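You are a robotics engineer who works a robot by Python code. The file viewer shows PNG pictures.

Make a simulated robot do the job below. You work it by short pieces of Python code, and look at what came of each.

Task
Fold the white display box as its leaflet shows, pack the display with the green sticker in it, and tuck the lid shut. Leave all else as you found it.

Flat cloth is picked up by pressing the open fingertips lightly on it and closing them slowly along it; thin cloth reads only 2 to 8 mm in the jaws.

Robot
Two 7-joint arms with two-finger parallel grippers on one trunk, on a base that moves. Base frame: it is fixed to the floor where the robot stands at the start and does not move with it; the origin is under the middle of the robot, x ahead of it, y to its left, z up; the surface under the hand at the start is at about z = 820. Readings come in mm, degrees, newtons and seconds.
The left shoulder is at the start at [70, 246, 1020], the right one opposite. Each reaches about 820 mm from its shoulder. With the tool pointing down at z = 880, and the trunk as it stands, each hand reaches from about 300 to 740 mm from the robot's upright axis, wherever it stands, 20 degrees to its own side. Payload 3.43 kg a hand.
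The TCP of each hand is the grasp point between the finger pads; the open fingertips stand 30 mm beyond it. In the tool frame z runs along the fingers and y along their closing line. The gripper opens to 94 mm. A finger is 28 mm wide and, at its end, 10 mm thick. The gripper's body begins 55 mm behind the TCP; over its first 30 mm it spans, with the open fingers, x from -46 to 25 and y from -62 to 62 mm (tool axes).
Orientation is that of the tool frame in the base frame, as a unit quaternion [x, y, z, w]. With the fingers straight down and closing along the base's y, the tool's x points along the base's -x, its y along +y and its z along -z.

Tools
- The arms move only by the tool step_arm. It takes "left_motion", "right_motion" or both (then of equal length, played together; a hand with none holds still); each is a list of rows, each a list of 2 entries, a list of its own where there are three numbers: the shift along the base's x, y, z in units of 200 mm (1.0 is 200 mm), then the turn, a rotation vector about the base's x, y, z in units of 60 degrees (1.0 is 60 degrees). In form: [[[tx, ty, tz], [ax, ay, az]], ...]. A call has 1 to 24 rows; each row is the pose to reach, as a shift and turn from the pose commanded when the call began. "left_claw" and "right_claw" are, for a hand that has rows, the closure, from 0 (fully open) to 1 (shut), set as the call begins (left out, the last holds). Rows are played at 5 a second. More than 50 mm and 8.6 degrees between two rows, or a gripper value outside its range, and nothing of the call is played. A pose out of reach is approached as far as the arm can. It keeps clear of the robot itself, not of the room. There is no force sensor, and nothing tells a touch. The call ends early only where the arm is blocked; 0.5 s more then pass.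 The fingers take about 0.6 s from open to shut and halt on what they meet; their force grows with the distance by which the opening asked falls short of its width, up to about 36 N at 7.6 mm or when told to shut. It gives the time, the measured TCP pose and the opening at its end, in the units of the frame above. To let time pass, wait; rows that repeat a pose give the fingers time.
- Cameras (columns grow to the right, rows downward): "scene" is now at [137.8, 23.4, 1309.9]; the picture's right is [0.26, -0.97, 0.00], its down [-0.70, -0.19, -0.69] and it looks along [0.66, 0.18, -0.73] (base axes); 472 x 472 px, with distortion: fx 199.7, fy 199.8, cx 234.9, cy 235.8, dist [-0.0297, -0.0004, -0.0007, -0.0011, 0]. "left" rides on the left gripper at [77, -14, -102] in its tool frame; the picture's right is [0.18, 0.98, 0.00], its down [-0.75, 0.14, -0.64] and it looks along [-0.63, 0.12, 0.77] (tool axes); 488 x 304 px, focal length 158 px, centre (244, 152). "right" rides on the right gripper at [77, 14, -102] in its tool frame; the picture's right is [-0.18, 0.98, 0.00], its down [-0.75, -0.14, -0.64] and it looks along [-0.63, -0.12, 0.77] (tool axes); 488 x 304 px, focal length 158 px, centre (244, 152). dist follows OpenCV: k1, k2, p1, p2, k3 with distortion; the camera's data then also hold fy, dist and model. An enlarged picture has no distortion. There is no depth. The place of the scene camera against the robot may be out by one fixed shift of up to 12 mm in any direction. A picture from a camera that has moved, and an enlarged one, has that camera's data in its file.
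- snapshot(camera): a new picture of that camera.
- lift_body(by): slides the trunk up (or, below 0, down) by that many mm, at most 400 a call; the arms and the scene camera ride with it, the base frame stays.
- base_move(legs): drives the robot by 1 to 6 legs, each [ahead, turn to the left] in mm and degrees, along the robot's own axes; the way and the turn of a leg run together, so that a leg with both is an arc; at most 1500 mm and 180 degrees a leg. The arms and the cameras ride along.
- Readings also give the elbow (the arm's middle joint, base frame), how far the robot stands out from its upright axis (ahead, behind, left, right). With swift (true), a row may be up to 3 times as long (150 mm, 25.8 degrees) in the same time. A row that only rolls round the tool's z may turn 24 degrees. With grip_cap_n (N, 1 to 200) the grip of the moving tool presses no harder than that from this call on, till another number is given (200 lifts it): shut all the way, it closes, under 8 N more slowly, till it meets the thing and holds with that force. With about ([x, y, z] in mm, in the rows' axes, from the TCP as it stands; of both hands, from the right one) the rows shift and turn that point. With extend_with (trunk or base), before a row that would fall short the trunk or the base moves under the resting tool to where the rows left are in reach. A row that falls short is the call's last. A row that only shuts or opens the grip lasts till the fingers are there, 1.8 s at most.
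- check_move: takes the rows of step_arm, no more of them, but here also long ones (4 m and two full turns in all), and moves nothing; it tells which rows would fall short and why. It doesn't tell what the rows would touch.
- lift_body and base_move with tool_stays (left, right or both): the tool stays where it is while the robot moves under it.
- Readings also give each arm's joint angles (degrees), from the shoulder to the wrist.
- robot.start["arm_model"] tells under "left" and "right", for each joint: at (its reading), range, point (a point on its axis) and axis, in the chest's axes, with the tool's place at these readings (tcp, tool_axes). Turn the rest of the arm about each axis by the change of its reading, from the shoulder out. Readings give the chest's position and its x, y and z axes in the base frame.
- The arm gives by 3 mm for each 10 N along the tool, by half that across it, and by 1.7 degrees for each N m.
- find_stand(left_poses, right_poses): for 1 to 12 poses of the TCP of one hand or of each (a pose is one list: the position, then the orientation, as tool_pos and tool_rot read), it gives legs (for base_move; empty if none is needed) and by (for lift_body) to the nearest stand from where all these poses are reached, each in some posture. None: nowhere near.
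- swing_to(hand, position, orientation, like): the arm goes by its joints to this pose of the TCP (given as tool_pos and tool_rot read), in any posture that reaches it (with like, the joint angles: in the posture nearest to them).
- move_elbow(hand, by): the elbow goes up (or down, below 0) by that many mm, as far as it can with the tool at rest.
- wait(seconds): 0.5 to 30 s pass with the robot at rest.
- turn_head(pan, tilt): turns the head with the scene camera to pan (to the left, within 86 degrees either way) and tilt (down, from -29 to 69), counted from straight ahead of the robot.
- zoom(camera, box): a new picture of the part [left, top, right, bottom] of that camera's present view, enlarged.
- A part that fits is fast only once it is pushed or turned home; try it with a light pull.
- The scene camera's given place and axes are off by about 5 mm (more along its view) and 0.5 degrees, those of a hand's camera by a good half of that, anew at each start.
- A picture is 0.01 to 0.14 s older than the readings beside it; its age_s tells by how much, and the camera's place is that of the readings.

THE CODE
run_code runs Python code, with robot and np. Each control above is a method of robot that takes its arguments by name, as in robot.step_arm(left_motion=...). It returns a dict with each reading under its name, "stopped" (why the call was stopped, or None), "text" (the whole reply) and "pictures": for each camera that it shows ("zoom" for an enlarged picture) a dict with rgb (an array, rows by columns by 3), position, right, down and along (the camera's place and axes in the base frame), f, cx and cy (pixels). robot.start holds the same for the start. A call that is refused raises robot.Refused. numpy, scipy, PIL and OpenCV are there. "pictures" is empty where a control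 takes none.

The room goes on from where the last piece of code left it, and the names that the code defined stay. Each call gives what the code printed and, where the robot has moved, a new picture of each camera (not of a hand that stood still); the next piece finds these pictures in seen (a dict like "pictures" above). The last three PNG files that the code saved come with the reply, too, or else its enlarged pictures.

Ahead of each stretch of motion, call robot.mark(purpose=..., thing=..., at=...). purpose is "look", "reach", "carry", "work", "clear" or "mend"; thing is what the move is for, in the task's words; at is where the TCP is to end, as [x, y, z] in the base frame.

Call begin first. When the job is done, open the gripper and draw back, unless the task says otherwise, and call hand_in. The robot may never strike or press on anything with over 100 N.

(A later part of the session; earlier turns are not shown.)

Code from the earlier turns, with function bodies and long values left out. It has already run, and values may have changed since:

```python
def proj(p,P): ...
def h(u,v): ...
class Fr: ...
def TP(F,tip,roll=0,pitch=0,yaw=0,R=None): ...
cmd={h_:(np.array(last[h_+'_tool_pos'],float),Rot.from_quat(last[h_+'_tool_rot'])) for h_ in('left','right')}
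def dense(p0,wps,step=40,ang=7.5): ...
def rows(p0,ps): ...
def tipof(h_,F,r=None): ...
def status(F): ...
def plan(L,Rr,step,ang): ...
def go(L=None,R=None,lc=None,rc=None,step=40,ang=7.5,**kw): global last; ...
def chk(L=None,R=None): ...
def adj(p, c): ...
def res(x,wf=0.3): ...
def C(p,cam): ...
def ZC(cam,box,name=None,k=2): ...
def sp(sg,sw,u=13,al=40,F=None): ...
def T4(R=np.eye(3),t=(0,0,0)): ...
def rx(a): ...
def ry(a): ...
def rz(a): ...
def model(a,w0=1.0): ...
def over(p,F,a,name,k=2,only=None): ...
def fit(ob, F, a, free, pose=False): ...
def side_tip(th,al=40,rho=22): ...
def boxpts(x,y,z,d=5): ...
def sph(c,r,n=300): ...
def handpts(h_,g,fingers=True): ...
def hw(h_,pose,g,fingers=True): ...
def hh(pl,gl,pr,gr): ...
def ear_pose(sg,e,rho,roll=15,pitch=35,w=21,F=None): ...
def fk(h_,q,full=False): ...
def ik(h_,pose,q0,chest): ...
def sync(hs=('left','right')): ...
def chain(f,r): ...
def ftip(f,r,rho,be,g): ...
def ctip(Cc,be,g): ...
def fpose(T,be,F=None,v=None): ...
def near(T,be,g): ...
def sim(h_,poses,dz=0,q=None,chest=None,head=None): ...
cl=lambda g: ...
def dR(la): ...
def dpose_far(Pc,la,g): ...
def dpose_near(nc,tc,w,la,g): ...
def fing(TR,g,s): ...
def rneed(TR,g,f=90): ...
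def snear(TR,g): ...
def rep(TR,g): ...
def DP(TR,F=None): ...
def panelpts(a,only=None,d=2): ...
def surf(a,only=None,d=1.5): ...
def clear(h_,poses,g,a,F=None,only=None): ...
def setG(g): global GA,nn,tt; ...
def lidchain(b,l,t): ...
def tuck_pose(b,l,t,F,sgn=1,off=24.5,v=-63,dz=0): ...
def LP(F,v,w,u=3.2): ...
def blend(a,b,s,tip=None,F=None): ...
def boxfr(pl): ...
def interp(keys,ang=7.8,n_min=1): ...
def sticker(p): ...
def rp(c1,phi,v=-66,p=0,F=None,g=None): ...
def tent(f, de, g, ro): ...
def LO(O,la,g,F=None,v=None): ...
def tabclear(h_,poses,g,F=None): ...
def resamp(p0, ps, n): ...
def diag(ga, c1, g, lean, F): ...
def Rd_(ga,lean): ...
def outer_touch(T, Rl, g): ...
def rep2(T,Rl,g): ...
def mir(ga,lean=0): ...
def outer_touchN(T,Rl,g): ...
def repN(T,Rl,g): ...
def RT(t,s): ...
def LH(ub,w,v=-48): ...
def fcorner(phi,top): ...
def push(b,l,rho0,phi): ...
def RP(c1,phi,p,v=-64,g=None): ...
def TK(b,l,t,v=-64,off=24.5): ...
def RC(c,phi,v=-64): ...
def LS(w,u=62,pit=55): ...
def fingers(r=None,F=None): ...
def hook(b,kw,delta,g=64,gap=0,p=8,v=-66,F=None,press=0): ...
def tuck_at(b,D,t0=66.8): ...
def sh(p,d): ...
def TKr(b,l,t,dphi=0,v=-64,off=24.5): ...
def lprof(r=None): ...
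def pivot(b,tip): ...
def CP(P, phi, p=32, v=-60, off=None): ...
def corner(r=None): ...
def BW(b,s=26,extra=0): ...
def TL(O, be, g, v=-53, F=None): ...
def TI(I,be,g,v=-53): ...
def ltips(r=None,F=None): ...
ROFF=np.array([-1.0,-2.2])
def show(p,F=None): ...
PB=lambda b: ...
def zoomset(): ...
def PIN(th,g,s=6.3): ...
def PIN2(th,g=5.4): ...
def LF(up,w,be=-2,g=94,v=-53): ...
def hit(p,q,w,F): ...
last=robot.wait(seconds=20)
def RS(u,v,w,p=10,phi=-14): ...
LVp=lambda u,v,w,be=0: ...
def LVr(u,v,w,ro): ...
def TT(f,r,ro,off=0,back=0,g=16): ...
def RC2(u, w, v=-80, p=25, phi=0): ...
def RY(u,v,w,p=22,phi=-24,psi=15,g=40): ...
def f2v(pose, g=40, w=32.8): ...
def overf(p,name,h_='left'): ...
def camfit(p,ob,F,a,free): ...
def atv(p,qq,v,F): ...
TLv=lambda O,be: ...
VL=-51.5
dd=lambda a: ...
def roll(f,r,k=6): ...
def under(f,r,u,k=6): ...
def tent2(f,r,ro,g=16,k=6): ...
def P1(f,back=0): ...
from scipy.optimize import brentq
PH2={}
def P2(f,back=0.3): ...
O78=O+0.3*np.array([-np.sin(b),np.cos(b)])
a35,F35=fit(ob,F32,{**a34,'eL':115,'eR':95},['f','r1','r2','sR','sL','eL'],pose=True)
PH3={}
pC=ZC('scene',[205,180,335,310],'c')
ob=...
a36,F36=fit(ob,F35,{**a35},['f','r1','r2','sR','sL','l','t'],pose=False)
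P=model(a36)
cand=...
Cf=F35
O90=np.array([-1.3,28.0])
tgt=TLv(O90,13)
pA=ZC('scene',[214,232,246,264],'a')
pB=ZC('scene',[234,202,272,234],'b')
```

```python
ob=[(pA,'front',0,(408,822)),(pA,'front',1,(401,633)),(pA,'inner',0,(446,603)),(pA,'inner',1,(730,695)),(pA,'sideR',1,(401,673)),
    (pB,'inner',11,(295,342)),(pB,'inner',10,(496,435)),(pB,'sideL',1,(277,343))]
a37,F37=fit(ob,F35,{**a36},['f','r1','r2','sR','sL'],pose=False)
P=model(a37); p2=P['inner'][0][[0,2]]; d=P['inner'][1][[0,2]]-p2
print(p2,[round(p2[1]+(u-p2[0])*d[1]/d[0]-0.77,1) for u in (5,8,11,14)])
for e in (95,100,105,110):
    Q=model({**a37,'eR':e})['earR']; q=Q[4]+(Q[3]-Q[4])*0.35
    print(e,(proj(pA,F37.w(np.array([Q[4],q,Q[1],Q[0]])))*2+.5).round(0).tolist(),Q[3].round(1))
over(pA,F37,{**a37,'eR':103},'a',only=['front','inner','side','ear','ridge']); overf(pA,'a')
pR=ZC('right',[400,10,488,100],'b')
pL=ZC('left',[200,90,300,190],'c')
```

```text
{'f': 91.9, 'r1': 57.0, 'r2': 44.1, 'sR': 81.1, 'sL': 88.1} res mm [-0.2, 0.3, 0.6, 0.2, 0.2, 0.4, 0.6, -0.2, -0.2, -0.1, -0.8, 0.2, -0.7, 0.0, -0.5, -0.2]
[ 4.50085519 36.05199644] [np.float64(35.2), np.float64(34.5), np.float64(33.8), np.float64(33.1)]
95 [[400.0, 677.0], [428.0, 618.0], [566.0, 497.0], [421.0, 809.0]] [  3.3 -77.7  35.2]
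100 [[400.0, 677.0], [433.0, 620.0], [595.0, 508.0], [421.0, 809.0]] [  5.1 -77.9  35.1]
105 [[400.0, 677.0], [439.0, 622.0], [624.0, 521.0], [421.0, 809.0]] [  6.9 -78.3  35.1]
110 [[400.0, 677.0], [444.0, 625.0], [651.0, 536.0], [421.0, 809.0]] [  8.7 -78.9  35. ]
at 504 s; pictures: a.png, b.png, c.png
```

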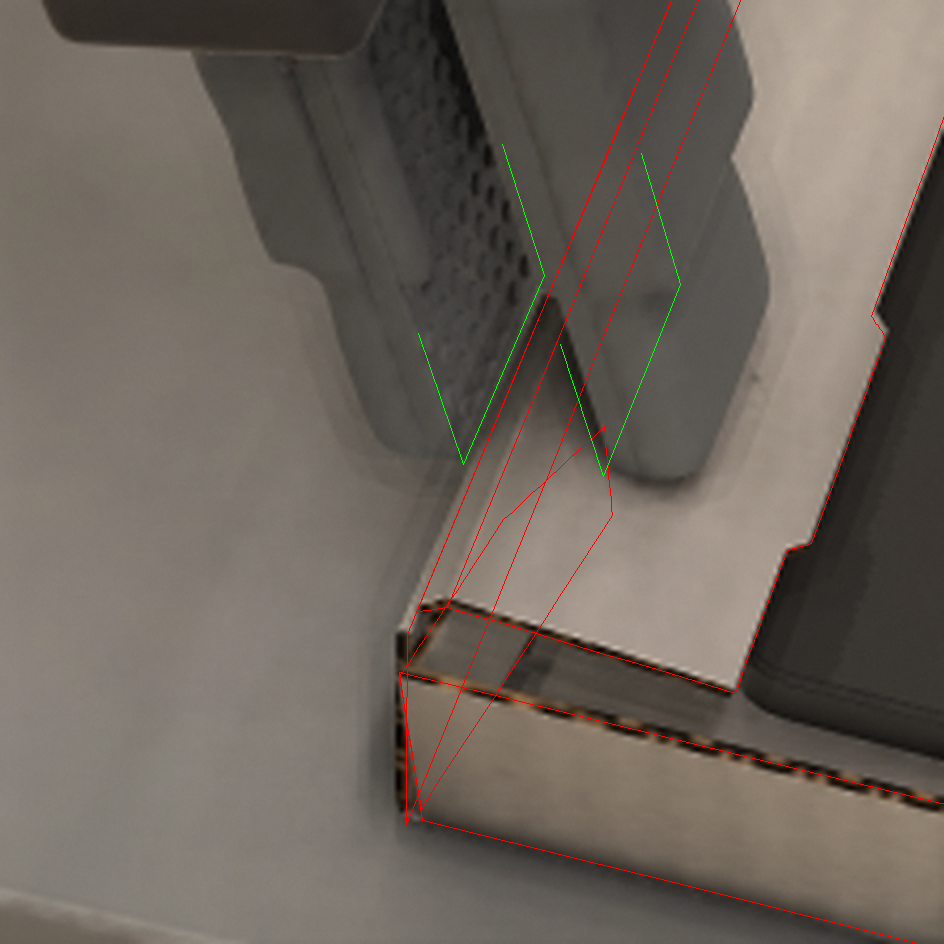

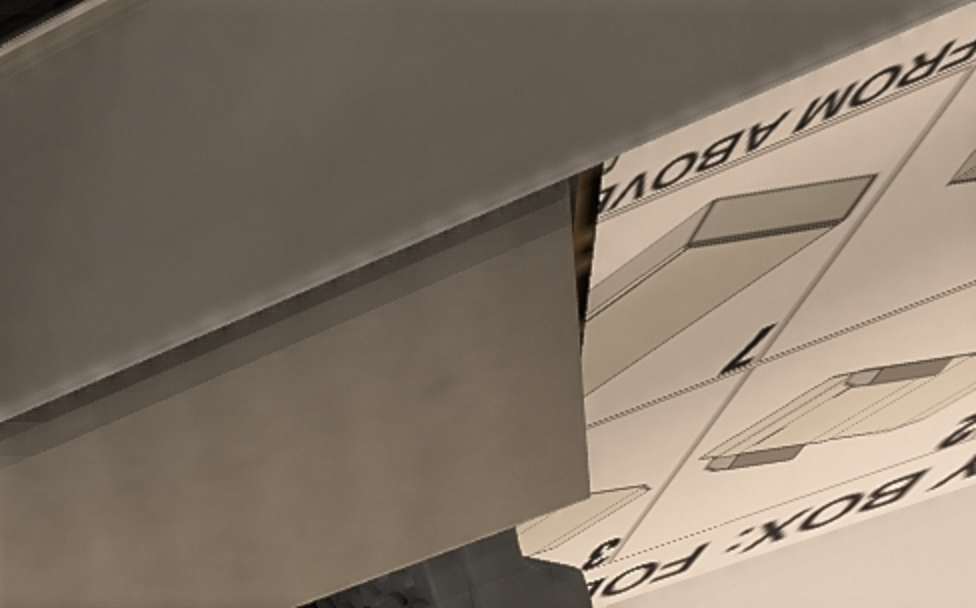

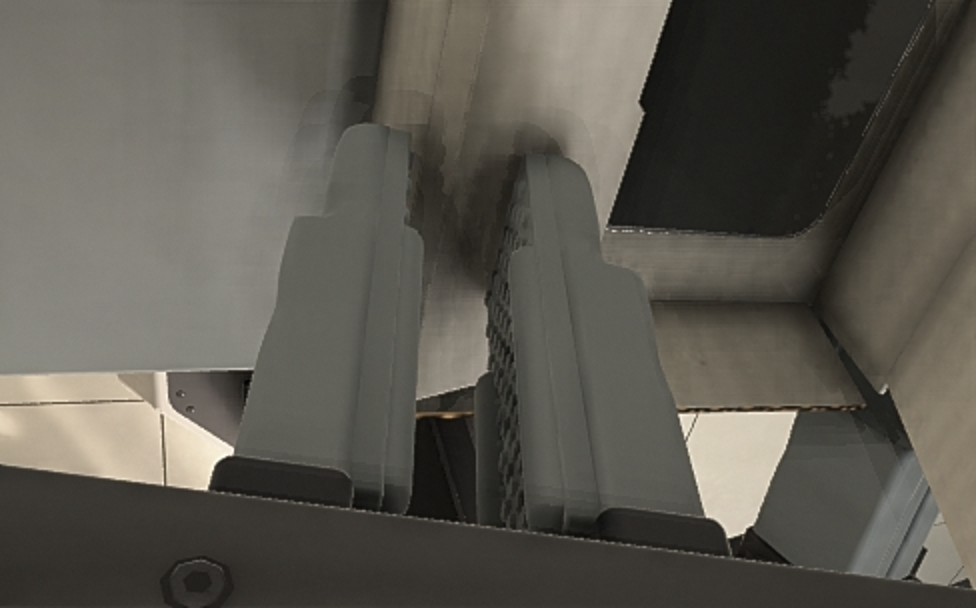

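```python
def RW(u,w,vw,g=60,p=10,phi=-10,psi=18):
    # +u finger's lower pad corner at (u,w); the -u finger's tip touches v=vw at w=32
    f=np.radians(phi); y2=np.array([np.cos(f),0,np.sin(f)]); x=np.array([np.sin(f),0,-np.cos(f)]); z=np.array([0,1.,0])
    M=rz(psi)@rx(-p); Rl=M@np.stack([x,np.cross(z,x),z],1); Y=M@y2; X=Rl[:,0]
    c=np.array([u,0,w])-14*X-g/2*Y
    A=c-g/2*Y; s=np.clip((32-A[2])/X[2],-14,14); A=A+s*X
    c[1]+=vw-A[1]
    RW.info=dict(corner=(c+14*X+g/2*Y).round(1),touch=(A+[0,vw-A[1],0]).round(1),s=round(s,1))
    return TP(Cf,c+np.array([ROFF[0],2.8,ROFF[1]]),R=Rl)
Rm=cmd['right'][1].as_matrix(); s=np.sign((Cf.R.T@Rm[:,1])[0])
print('cmd corner',Cf.l(cmd['right'][0]+Rm@np.array([14,-s*10,30])).round(1),'meas',corner())
print([ (j['range']) for j in robot.start['arm_model']['right']['joints']] if 'joints' in robot.start['arm_model']['right'] else robot.start['arm_model']['right'])
w1=sh(cmd['right'],[3,-30,1]); w2=RW(120,9,-122); w3=RW(117,8,-101); w4=RW(113,7.5,-94); print(RW.info)
chk(R=[w1,w2,w3,w4])
print(tabclear('right',[w2,w3,w4],60),[hh(cmd['left'],16,w,60) for w in (w2,w3,w4)],[hh(c_,16,w4,60) for c_ in cand])
a38={**a37,'b':71,'l':19,'t':34}
print(clear('right',[w2,w3],60,a38,Cf),clear('right',[w4],60,{**a38,'b':85,'sR':90},Cf,only=['lid','tuck','front']))
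```

```text
cmd corner [111.  -73.5   7.3] meas [110.4 -76.6   8.3]
{'at': [127.39, 14.86, 65.26, 86.67, 97.6, 97.11, -148.71], 'range': [[-66.0, 170.0], [-23.0, 147.0], [-147.0, 147.0], [2.0, 144.0], [-164.0, 164.0], [-164.0, 164.0], [-172.0, 172.0]], 'point': [[69.9, -177.2, 0.1], [69.9, -246.4, 0.1], [136.6, -268.6, 51.0], [305.2, -294.6, 164.4], [378.9, -211.5, 165.3], [488.7, -15.6, 129.7], [488.8, -15.5, 74.7]], 'axis': [[0.0, -1.0, -0.0001], [0.6073, 0.0001, -0.7944], [0.7679, -0.2565, 0.587], [-0.4663, 0.4044, 0.7868], [0.483, 0.8615, -0.1565], [-0.4479, 0.7408, -0.5006], [0.0014, 0.0002, -1.0]], 'slides': [False, False, False, False, False, False, False], 'tcp': [489.0, -15.5, -60.3], 'tool_axes': [[-1.0, 0.0015, -0.0014], [0.0015, 1.0, 0.0002], [0.0014, 0.0002, -1.0]]}
{'corner': array([113. , -80.6,   7.5]), 'touch': array([ 57.9, -94. ,  32. ]), 's': np.float64(-0.7)}
every row is in reach
[5.0, 4.0, 4.0] [np.float64(63.0), np.float64(44.0), np.float64(36.0)] [np.float64(37.0), np.float64(37.0), np.float64(33.0), np.float64(32.0), np.float64(31.0), np.float64(29.0), np.float64(28.0)]
[6.0, 0.0] [1.0]
at 504 s; pictures: scene
```

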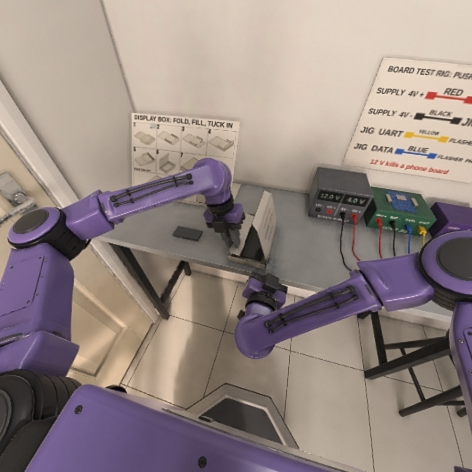

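```python
w1=sh(cmd['right'],[4,-32,1]); w2=RW(124,9,-120); w3=RW(123,9,-104); w4=RW(112.5,7.5,-95)
robot.mark(purpose='mend',thing='near side wall of the display box',at=w4[0].round(0).tolist())
go(R=[sh(cmd['right'],[3,-3,0.5]),w1],step=20)
go(R=[w2,w3,(w4[0],w4[1],4)],rc=cl(60),step=20,ang=6)
status(Cf); print(ltips())
pA=ZC('scene',[214,232,246,264],'a')
pB=ZC('scene',[234,202,272,234],'b')
pC=ZC('scene',[205,180,335,310],'c')
```

```text
left tip [  6.4 -54.   31.2] err [-0.6 -2.5  2.4] [ 0.2  0.1 -0.4] w 15.9 q [92.7, 45.2, 94.3, 98.2, -46.8, -103.4, -96.7]
right tip [ 85.4 -89.5  28.5] err [ 0.8 -5.4  4.5] [-0.   0.   0.1] w 60.3 q [106.3, 8.5, 55.0, 125.8, -28.3, 110.1, -79.4]
t 507.5 chest [17.7, 9.2, 1018.5] stopped None
[array([ -1.4, -53.9,  29.4]), array([ 14.1, -54. ,  32.9])]
at 508 s; pictures: scene, right, a.png, b.png, c.png
```

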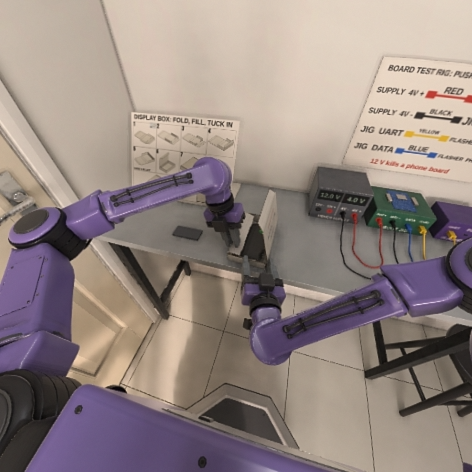

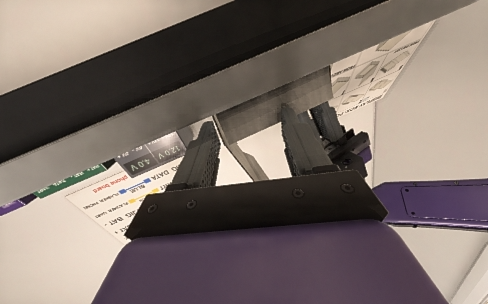

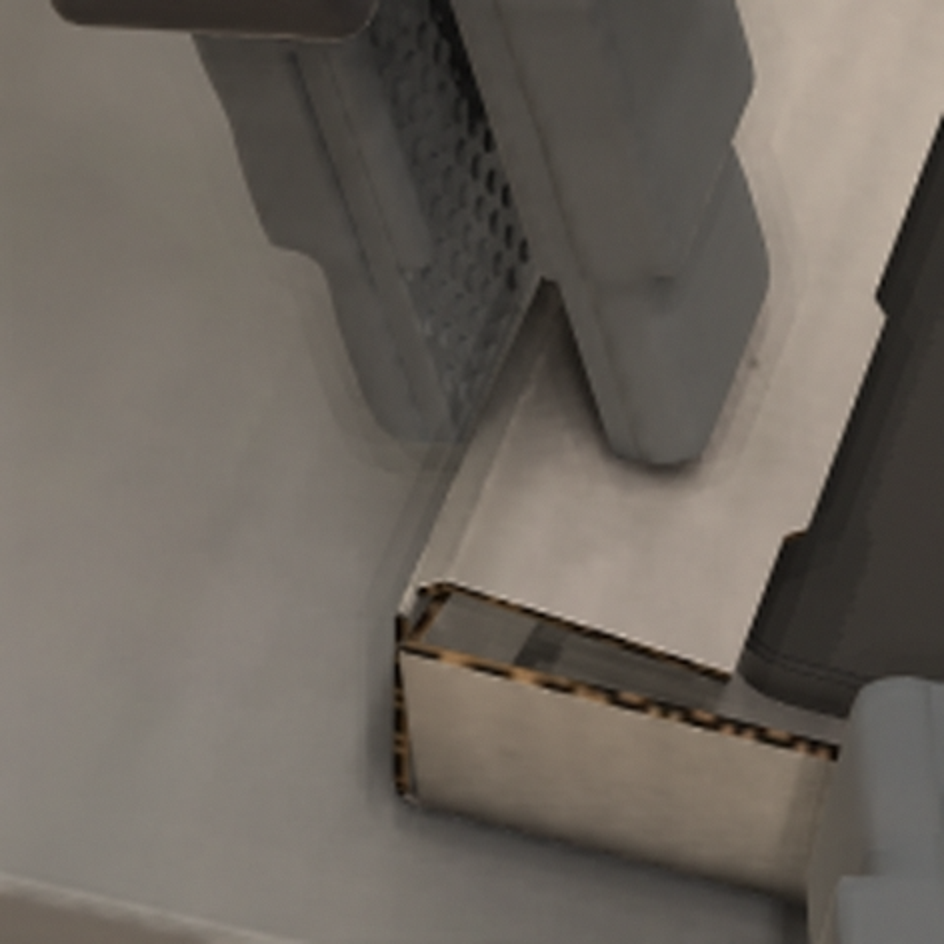

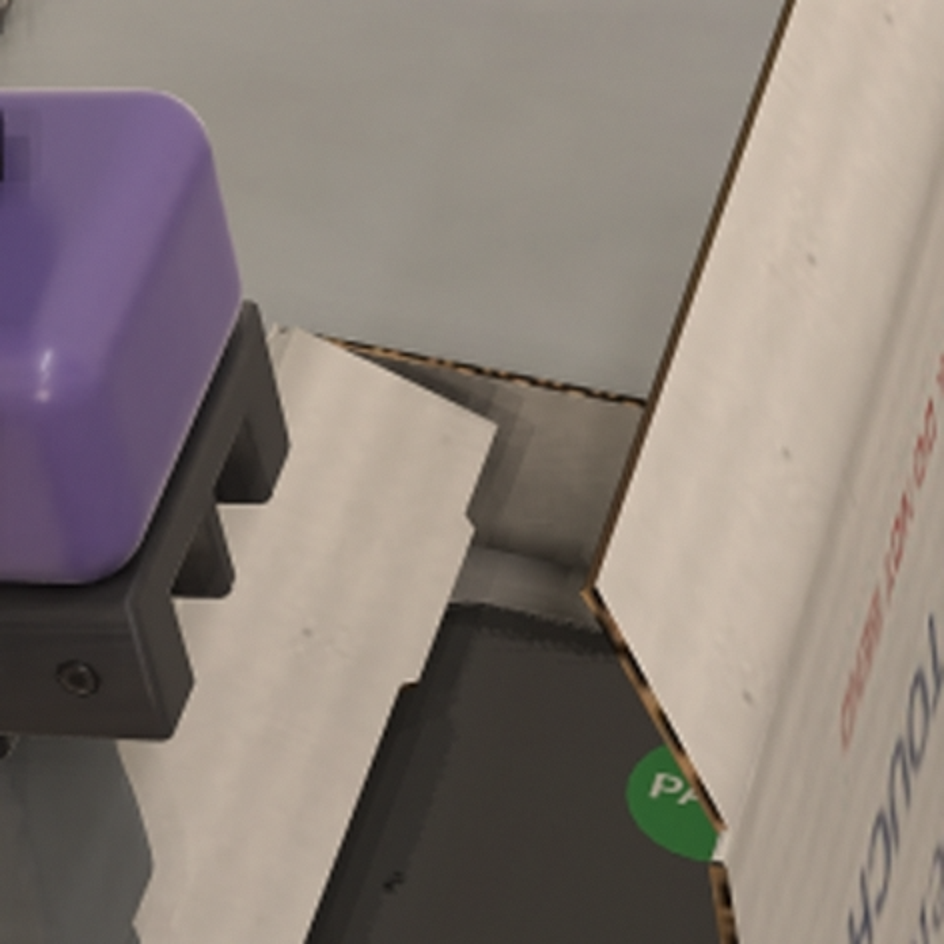

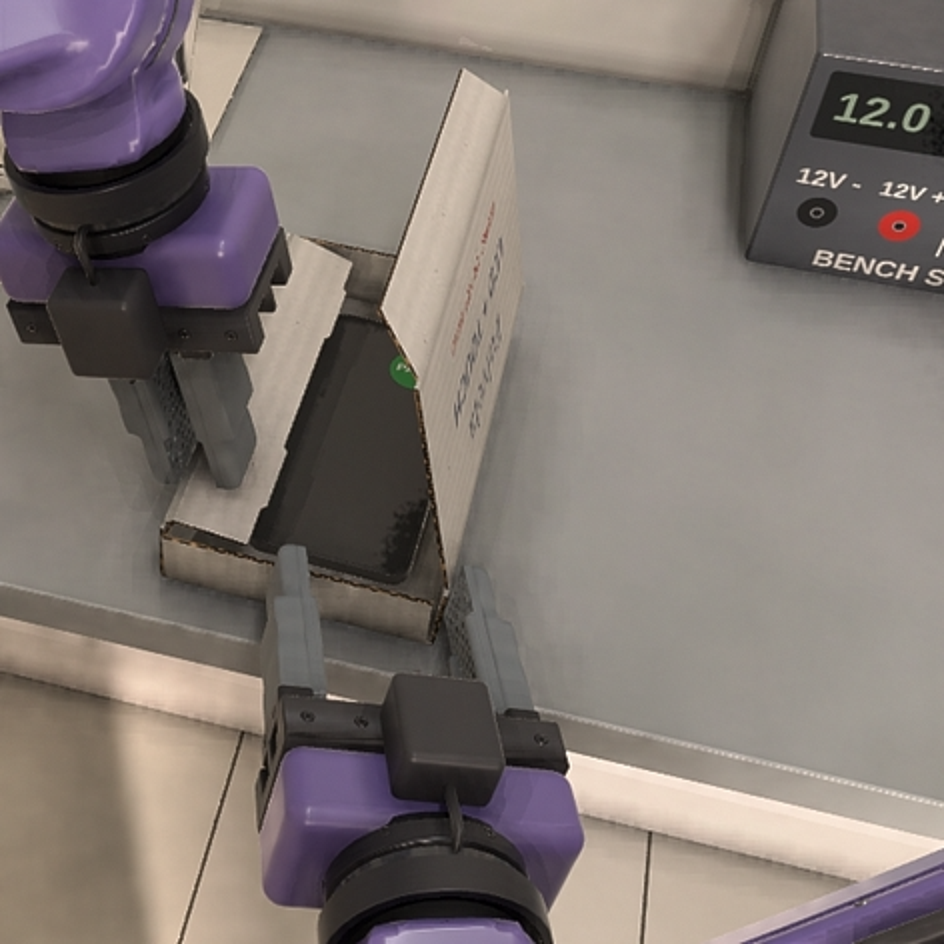

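```python
print(last['text'][:1500])
pR=ZC('right',[185,60,345,160],'a')
pS=ZC('scene',[236,248,278,280],'b'); overf(pS,'b','right')
ob=[(pA,'front',0,(406,802)),(pA,'front',1,(401,617)),(pA,'inner',0,(445,586)),(pA,'inner',1,(729,681)),(pA,'sideR',1,(401,648)),
    (pB,'inner',11,(297,328)),(pB,'inner',10,(497,427)),(pB,'sideL',1,(277,328))]
a38,F38=fit(ob,F35,{**a37},['f','r1','r2','sR','sL'],pose=True)
```

```text
time_s: 507.5
left_tool_pos: [484.9, 268.8, 881.4]
left_tool_rot: [0.989, 0.099, 0.013, 0.112]
left_gripper_width: 15.9
left_joint angles: [92.7, 45.2, 94.3, 98.2, -46.8, -103.4, -96.7]
left_elbow: [198.6, 499.0, 1028.8]
right_tool_pos: [442.2, 162.8, 854.7]
right_tool_rot: [-0.133, 0.755, 0.22, 0.604]
right_gripper_width: 60.3
right_joint angles: [106.3, 8.5, 55.0, 125.8, -28.3, 110.1, -79.4]
right_elbow: [424.2, -164.5, 1083.3]
right joints allow a turn about the tool's z of: [330.0, -100.0]
trunk travel left (down, up): [-599.0, 241.0]
robot x, y, heading: [19.6, 10.7, 14.2]
stands out: [621.0, 272.0, 499.0, 343.0]
chest position: [17.7, 9.2, 1018.5]
chest axes: [[0.9707, 0.2402, 0.0009], [-0.2402, 0.9707, 0.0004], [-0.0008, -0.0006, 1.0]]
head pan, tilt: [14.9, 46.7]
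{'f': 91.7, 'r1': 58.7, 'r2': 44.5, 'sR': 82.0, 'sL': 89.1, 'du': 0.3, 'dv': 0.6, 'dth': -0.3} res mm [-0.2, 0.3, 0.3, -0.4, 0.0, 0.1, 0.2, -0.1, -0.3, -0.1, -0.1, 0.1, -0.3, 0.0, 0.4, 0.2]
at 508 s; pictures: a.png, b.png
```

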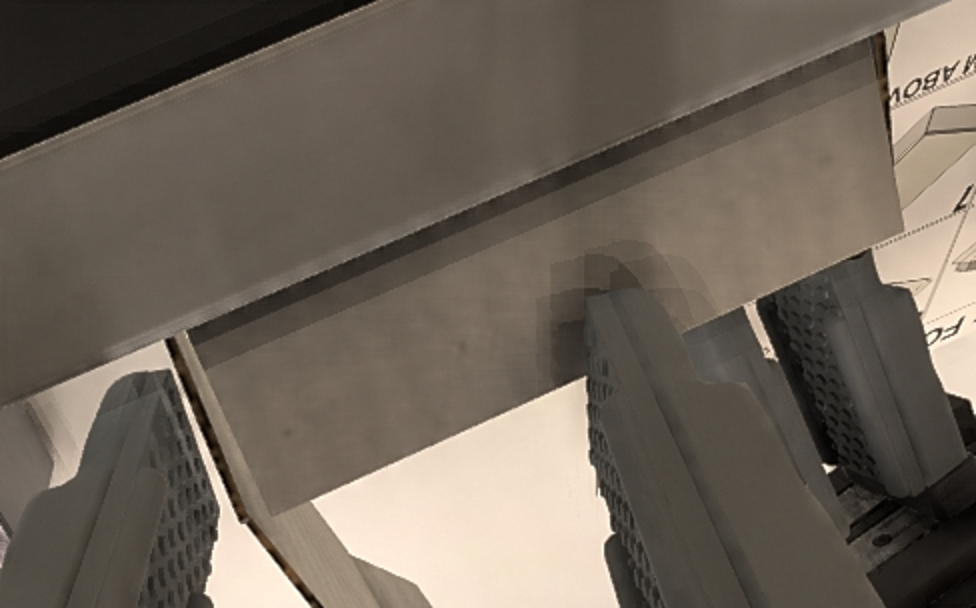

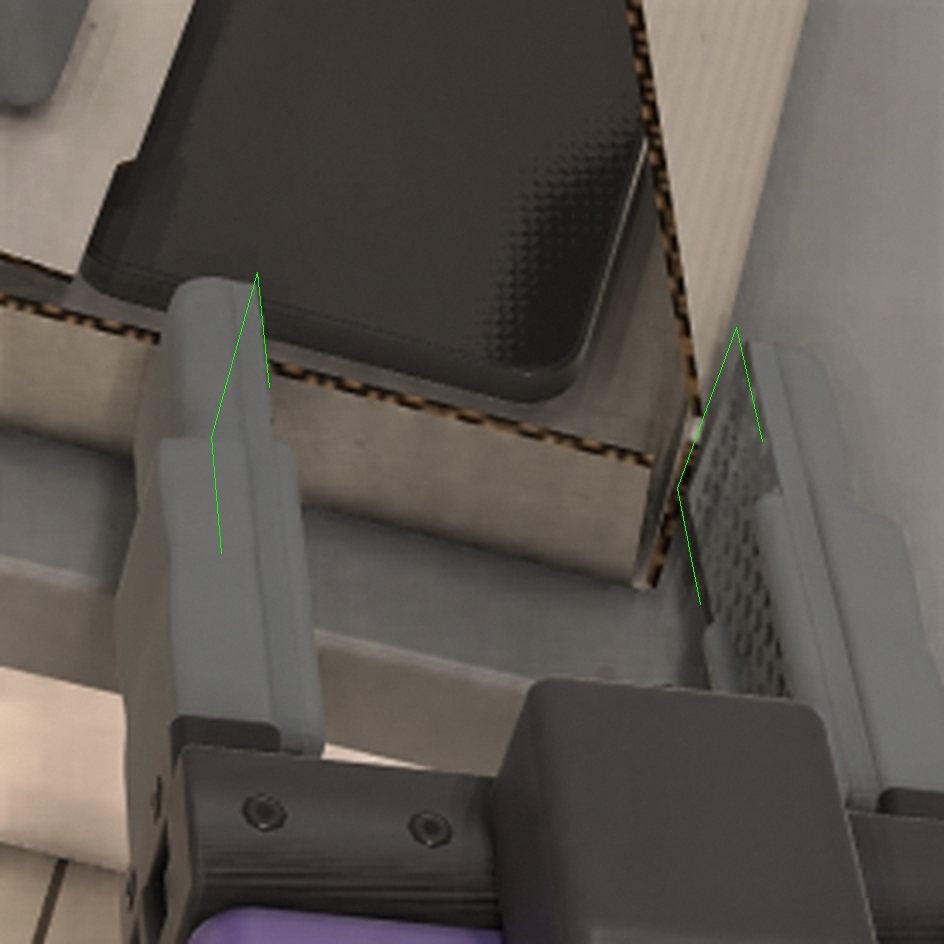

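```python
w5=sh(cmd['right'],[-1.2,4.5,-1.5])
robot.mark(purpose='mend',thing='near side wall of the display box',at=w5[0].round(0).tolist())
go(R=[w5],step=2)
status(Cf); print(ltips())
pA=ZC('scene',[214,232,246,264],'a')
pB=ZC('scene',[234,202,272,234],'b')
pR=ZC('right',[185,60,345,160],'c')
```

```text
left tip [  5.6 -52.2  31.4] err [-1.4 -0.9  2.6] [ 0.4  0.  -0.2] w 16.3 q [92.7, 45.2, 94.2, 98.2, -47.0, -103.4, -96.6]
right tip [ 85.1 -84.7  27. ] err [ 1.7 -5.1  4.5] [0.  0.1 0.2] w 60.3 q [105.9, 8.6, 54.9, 125.0, -28.4, 109.2, -79.0]
t 508.7 chest [17.2, 9.1, 1018.5] stopped None
[array([ -2.3, -52.2,  29.5]), array([ 13.6, -52.3,  33.2])]
at 510 s; pictures: scene, right, a.png, b.png, c.png
```

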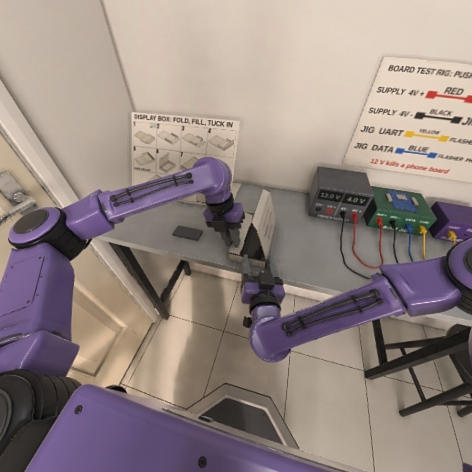

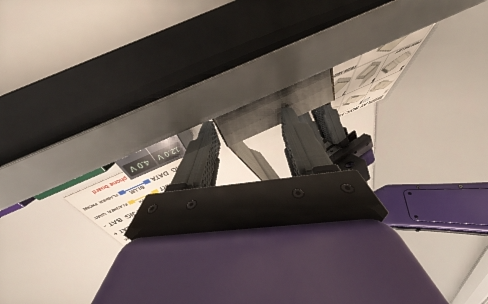

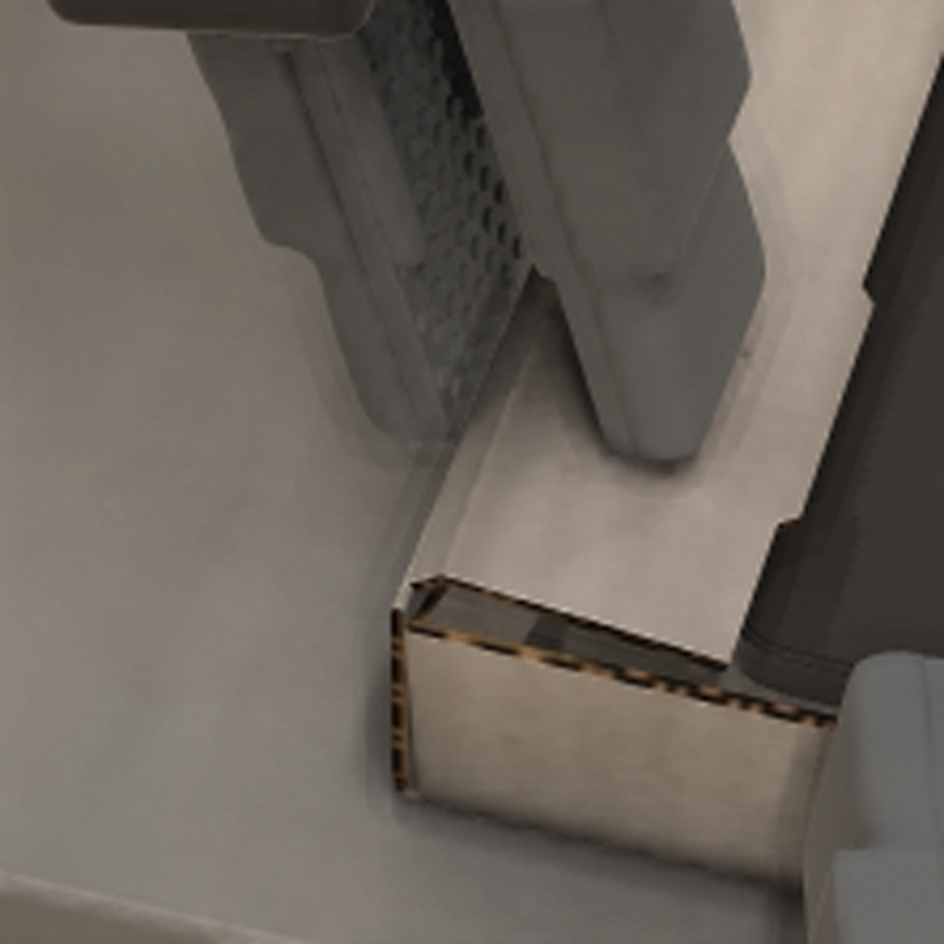

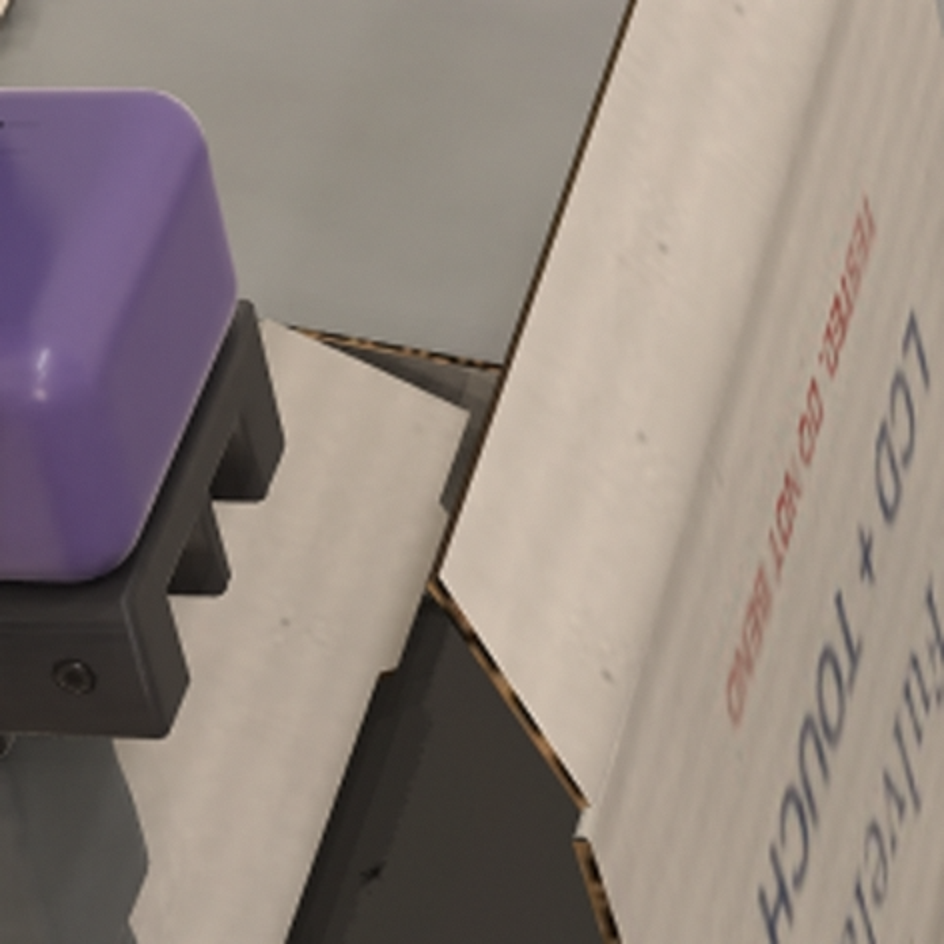

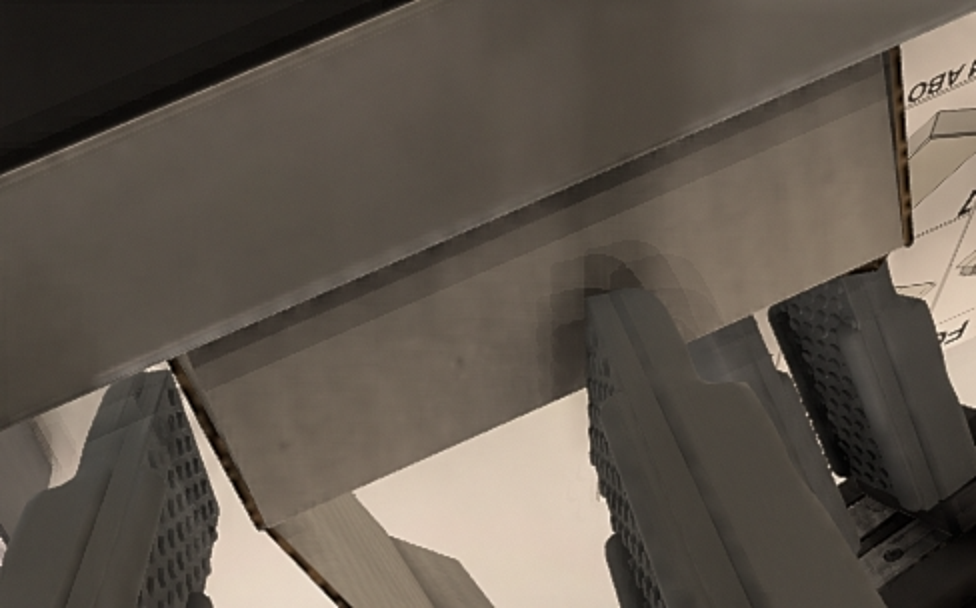

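```python
ob=[(pA,'front',0,(404,794)),(pA,'front',1,(397,610)),(pA,'inner',0,(440,578)),(pA,'inner',1,(727,669)),(pA,'sideR',1,(410,627)),
    (pB,'inner',11,(268,320)),(pB,'inner',10,(470,411))]
pS=ZC('scene',[236,248,278,280],'b')
pC=ZC('scene',[205,180,335,310],'c')
a39,F39=fit(ob,F38,{**a38},['f','r1','r2','sR'],pose=True)
print(F39.l(F35.w([0,-52,0])),F39.th-F35.th)
print('far top edge',hit(pB,(300,328),33.2,F39),hit(pB,(495,366),33.2,F39))
print(ltips(F=F39))
pL=ZC('left',[200,90,300,190],'a')
```

```text
{'f': 90.4, 'r1': 59.4, 'r2': 44.0, 'sR': 85.5, 'du': -1.9, 'dv': 0.5, 'dth': 1.1} res mm [0.2, 0.6, 0.2, -0.4, -0.0, 0.1, -0.0, -0.4, -0.3, -0.1, 0.1, 0.1, -0.1, 0.3]
[  0.97275453 -53.03888264   0.        ] 0.7285282521581422
far top edge [ 7.5 94.5 33.2] [35.4 94.  33.2]
[array([ -1.4, -53.2,  29.5]), array([ 14.5, -53.5,  33.2])]
at 510 s; pictures: b.png, c.png, a.png
```

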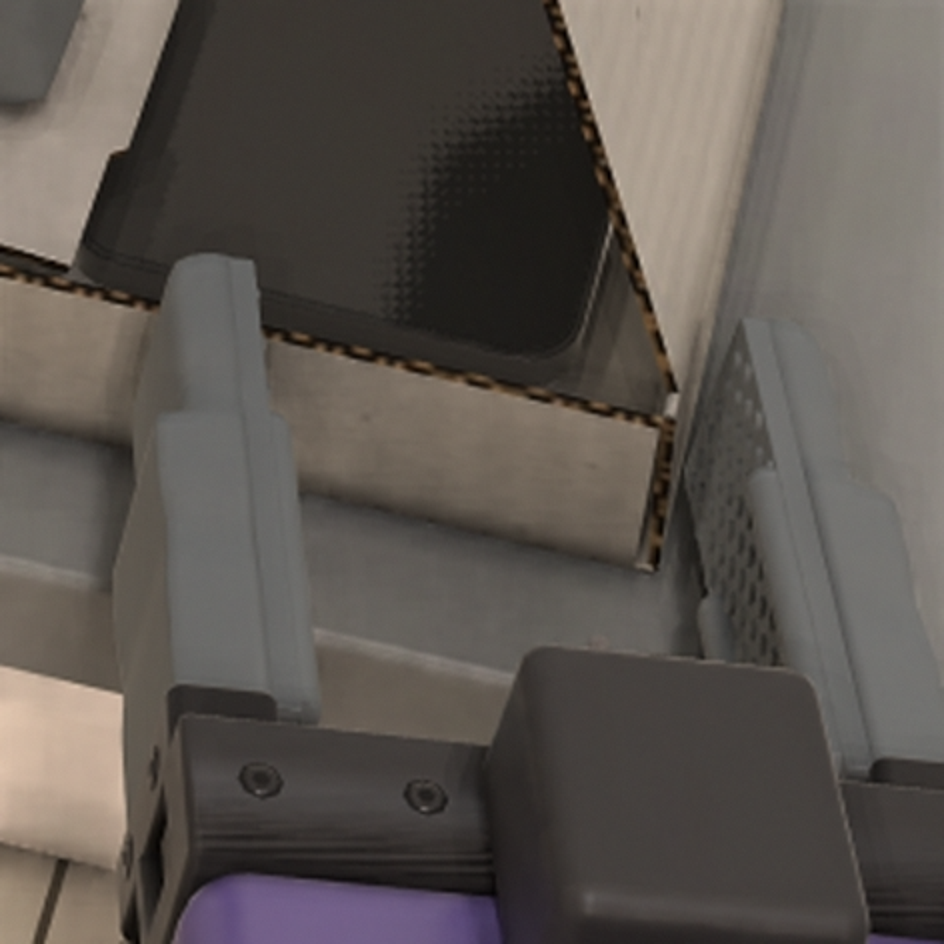

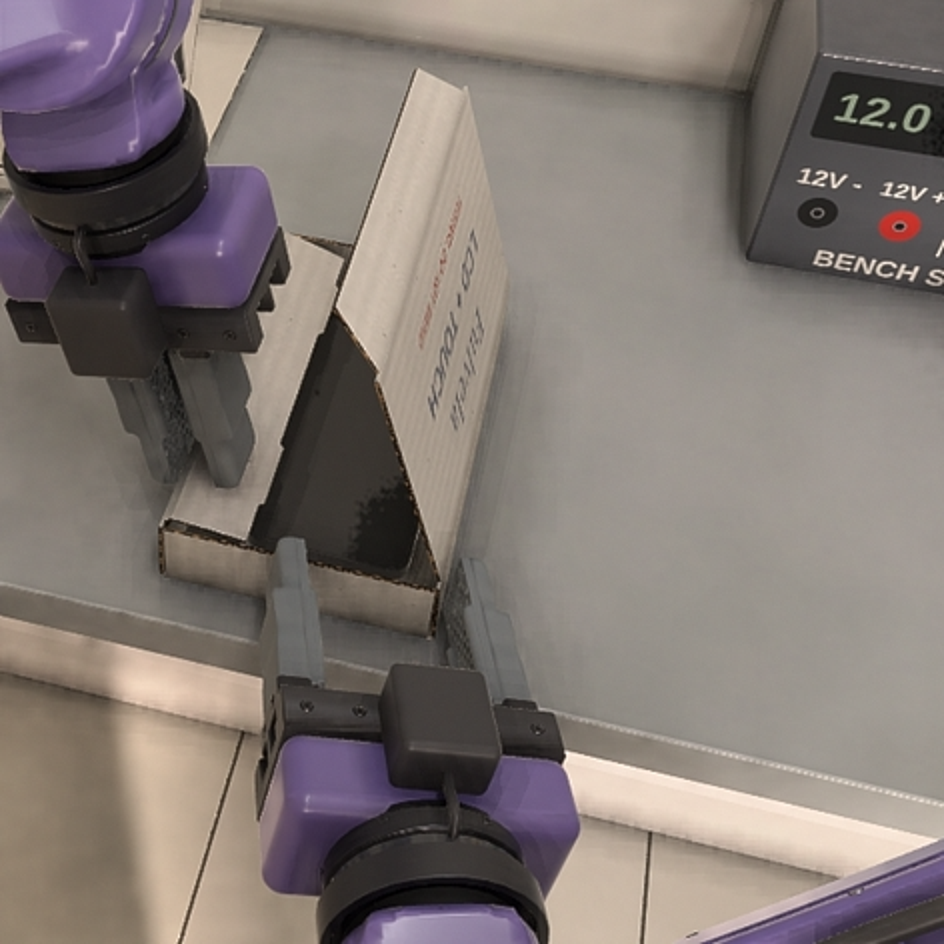

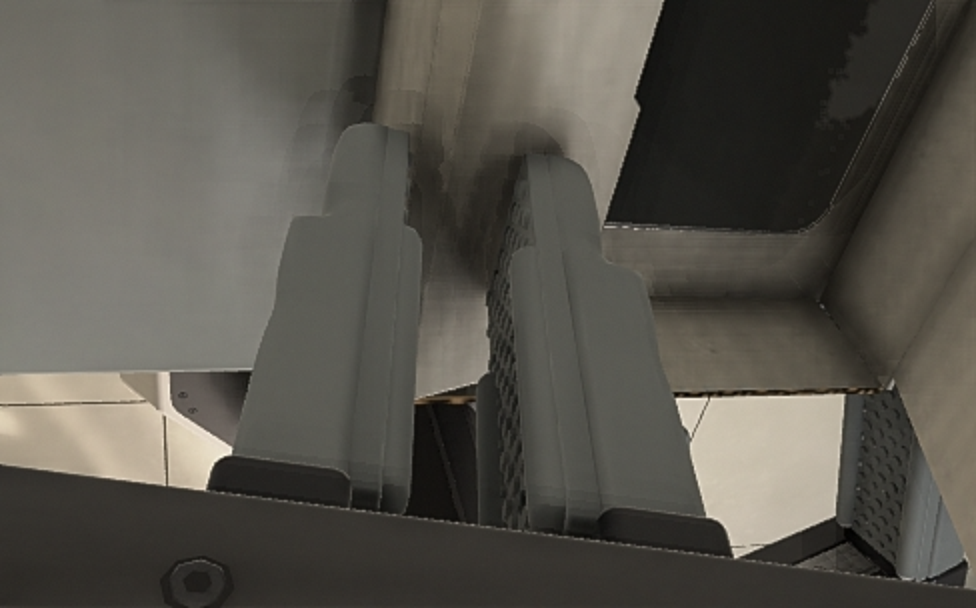

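```python
Cf=F39; VL=-52.5
Oq=np.array([1.0,28.0])
wp=[TLv([0.3,28],20),TLv(Oq,24),TLv(Oq,30)]
robot.mark(purpose='mend',thing='corner flaps under the front wall',at=wp[-1][0].round(0).tolist())
go(L=wp,step=3,ang=3)
status(Cf); print(ltips())
pA=ZC('scene',[214,232,246,264],'a')
pB=ZC('scene',[234,202,272,234],'b')
pS=ZC('scene',[236,248,278,280],'c')
```

```text
left tip [  6.8 -53.4  30.9] err [-1.1 -0.9  0.3] [0.  1.1 0.1] w 16.7 q [85.4, 53.0, 99.8, 99.6, -44.3, -90.6, -109.5]
right tip [ 84.8 -85.1  25.2] err [ 0.7 -3.4  2.7] [ 0.1 -0.2  0.1] w 60.6 q [105.9, 8.6, 54.9, 124.8, -28.1, 109.1, -79.1]
t 511.7 chest [17.8, 10.9, 1017.4] stopped None
[array([ -0.5, -53.4,  26.9]), array([ 14.1, -53.3,  35. ])]
at 512 s; pictures: scene, left, a.png, b.png, c.png
```

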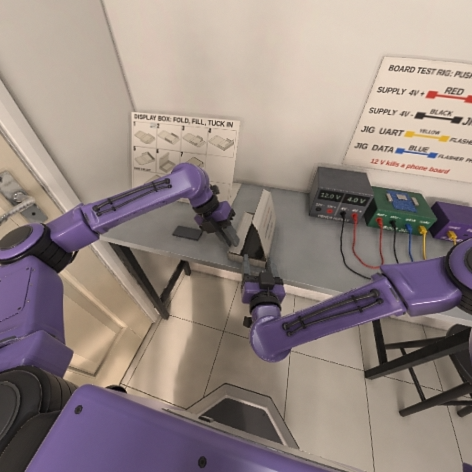

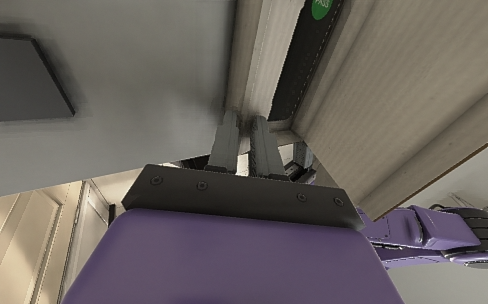

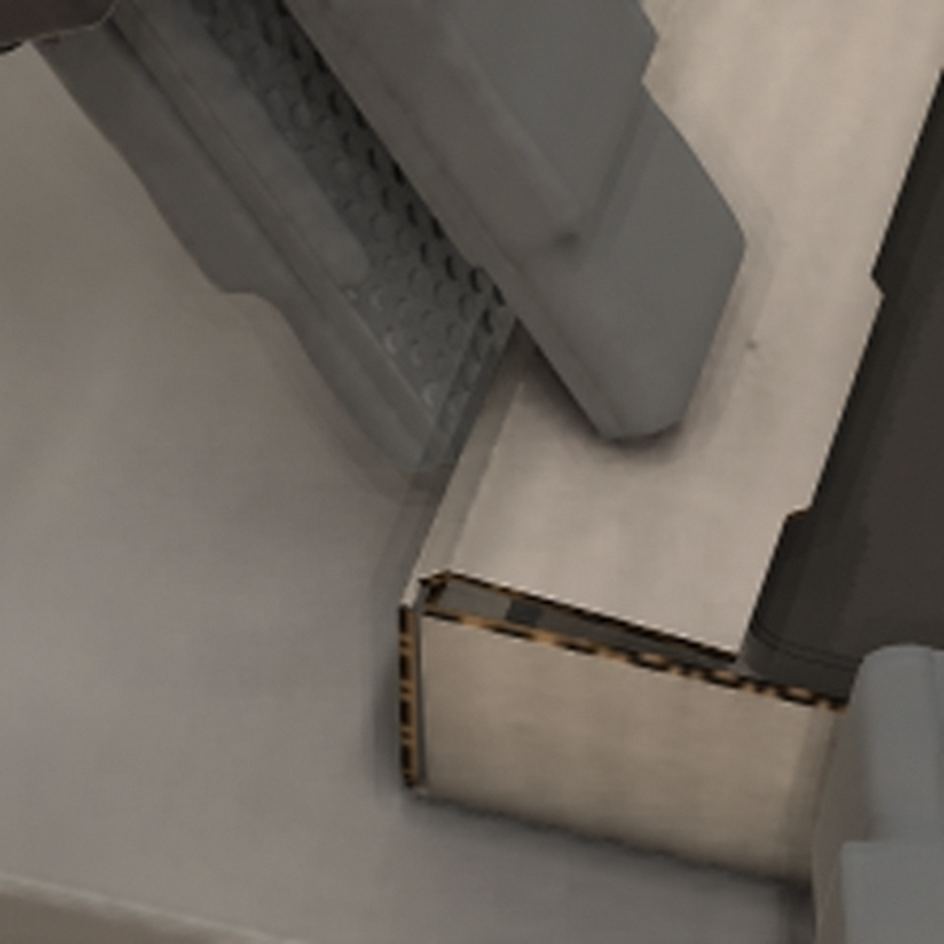

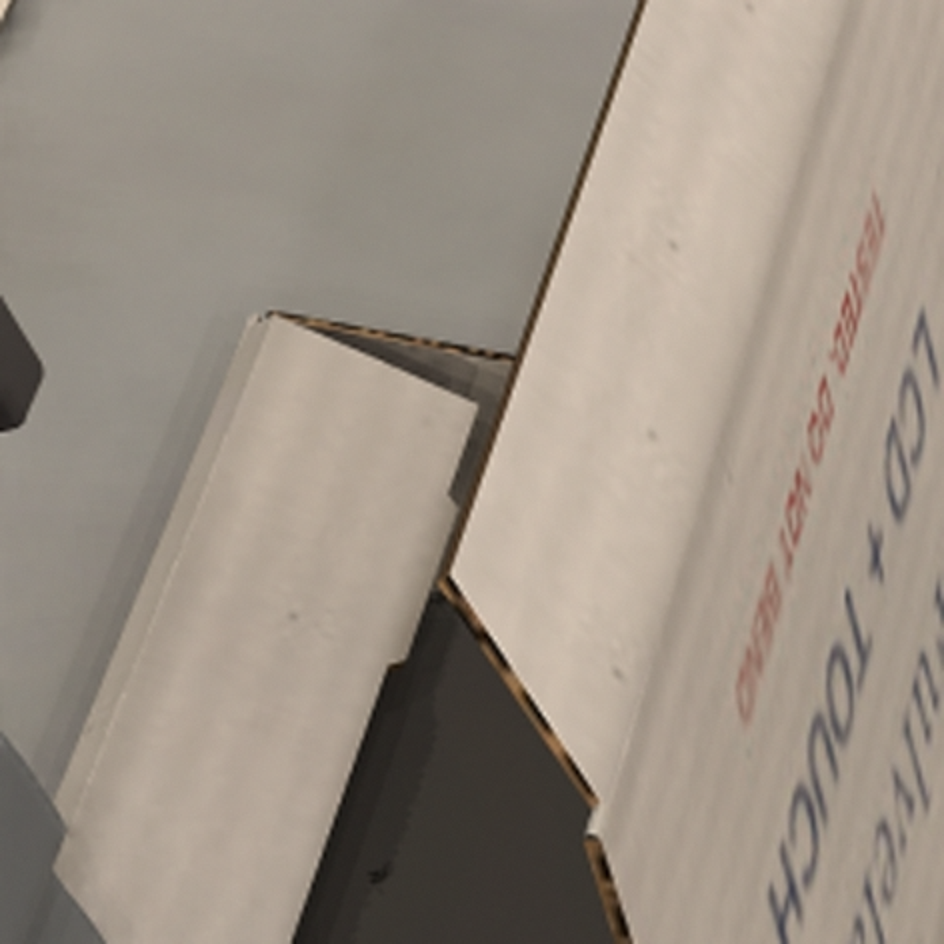

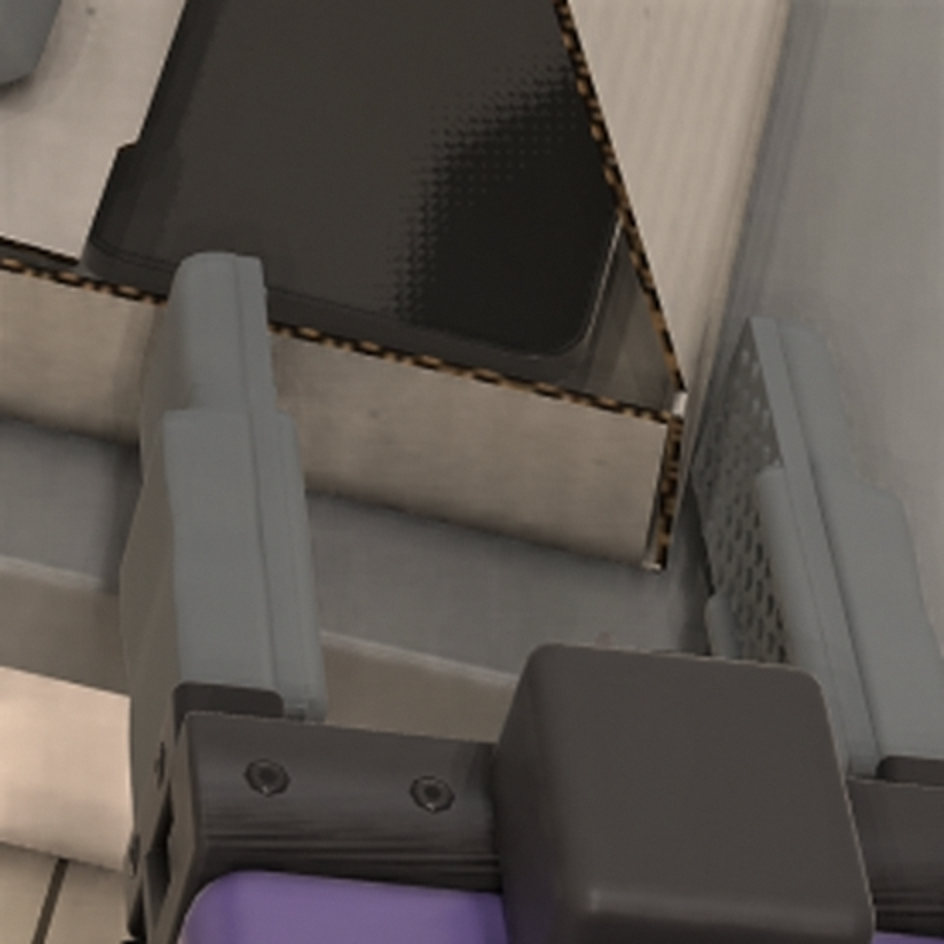

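```python
ob=[(pA,'front',0,(413,790)),(pA,'front',1,(406,606)),(pA,'inner',0,(448,575)),(pA,'inner',1,(738,660)),(pA,'sideR',1,(424,609)),
    (pB,'inner',11,(271,316)),(pB,'inner',10,(477,404)),(pS,'back',0,(660,570)),(pS,'back',1,(676,420))]
a40,F40=fit(ob,F39,{**a39},['f','r1','r2','sR','b'],pose=True)
print('far top edge',hit(pB,(300,320),33.2,F40),hit(pB,(510,358),33.2,F40))
P=model(a40); p2=P['inner'][0][[0,2]]; d=P['inner'][1][[0,2]]-p2
print(p2,[round(p2[1]+(u-p2[0])*d[1]/d[0]-0.77,1) for u in (5,8,11,14)])
print(ltips(F=F40))
pD=ZC('scene',[240,208,256,224],'a')
pR=ZC('right',[300,55,350,125],'b')
pL=ZC('left',[200,90,300,190],'c')
```

```text
{'f': 90.0, 'r1': 56.8, 'r2': 45.4, 'sR': 89.2, 'b': 92.0, 'du': 0.5, 'dv': 0.5, 'dth': -0.0} res mm [0.3, 0.9, 0.1, -0.2, -0.1, 0.1, -0.2, -0.3, -0.1, -0.0, 0.4, 0.1, -0.1, 0.1, -0.4, 0.0, 0.1, -0.7]
far top edge [ 6.3 95.3 33.2] [36.1 95.5 33.2]
[ 3.3263972 36.1949391] [np.float64(35.1), np.float64(34.4), np.float64(33.8), np.float64(33.1)]
[array([ -1. , -53.9,  26.9]), array([ 13.6, -53.9,  35. ])]
at 512 s; pictures: a.png, b.png, c.png
```

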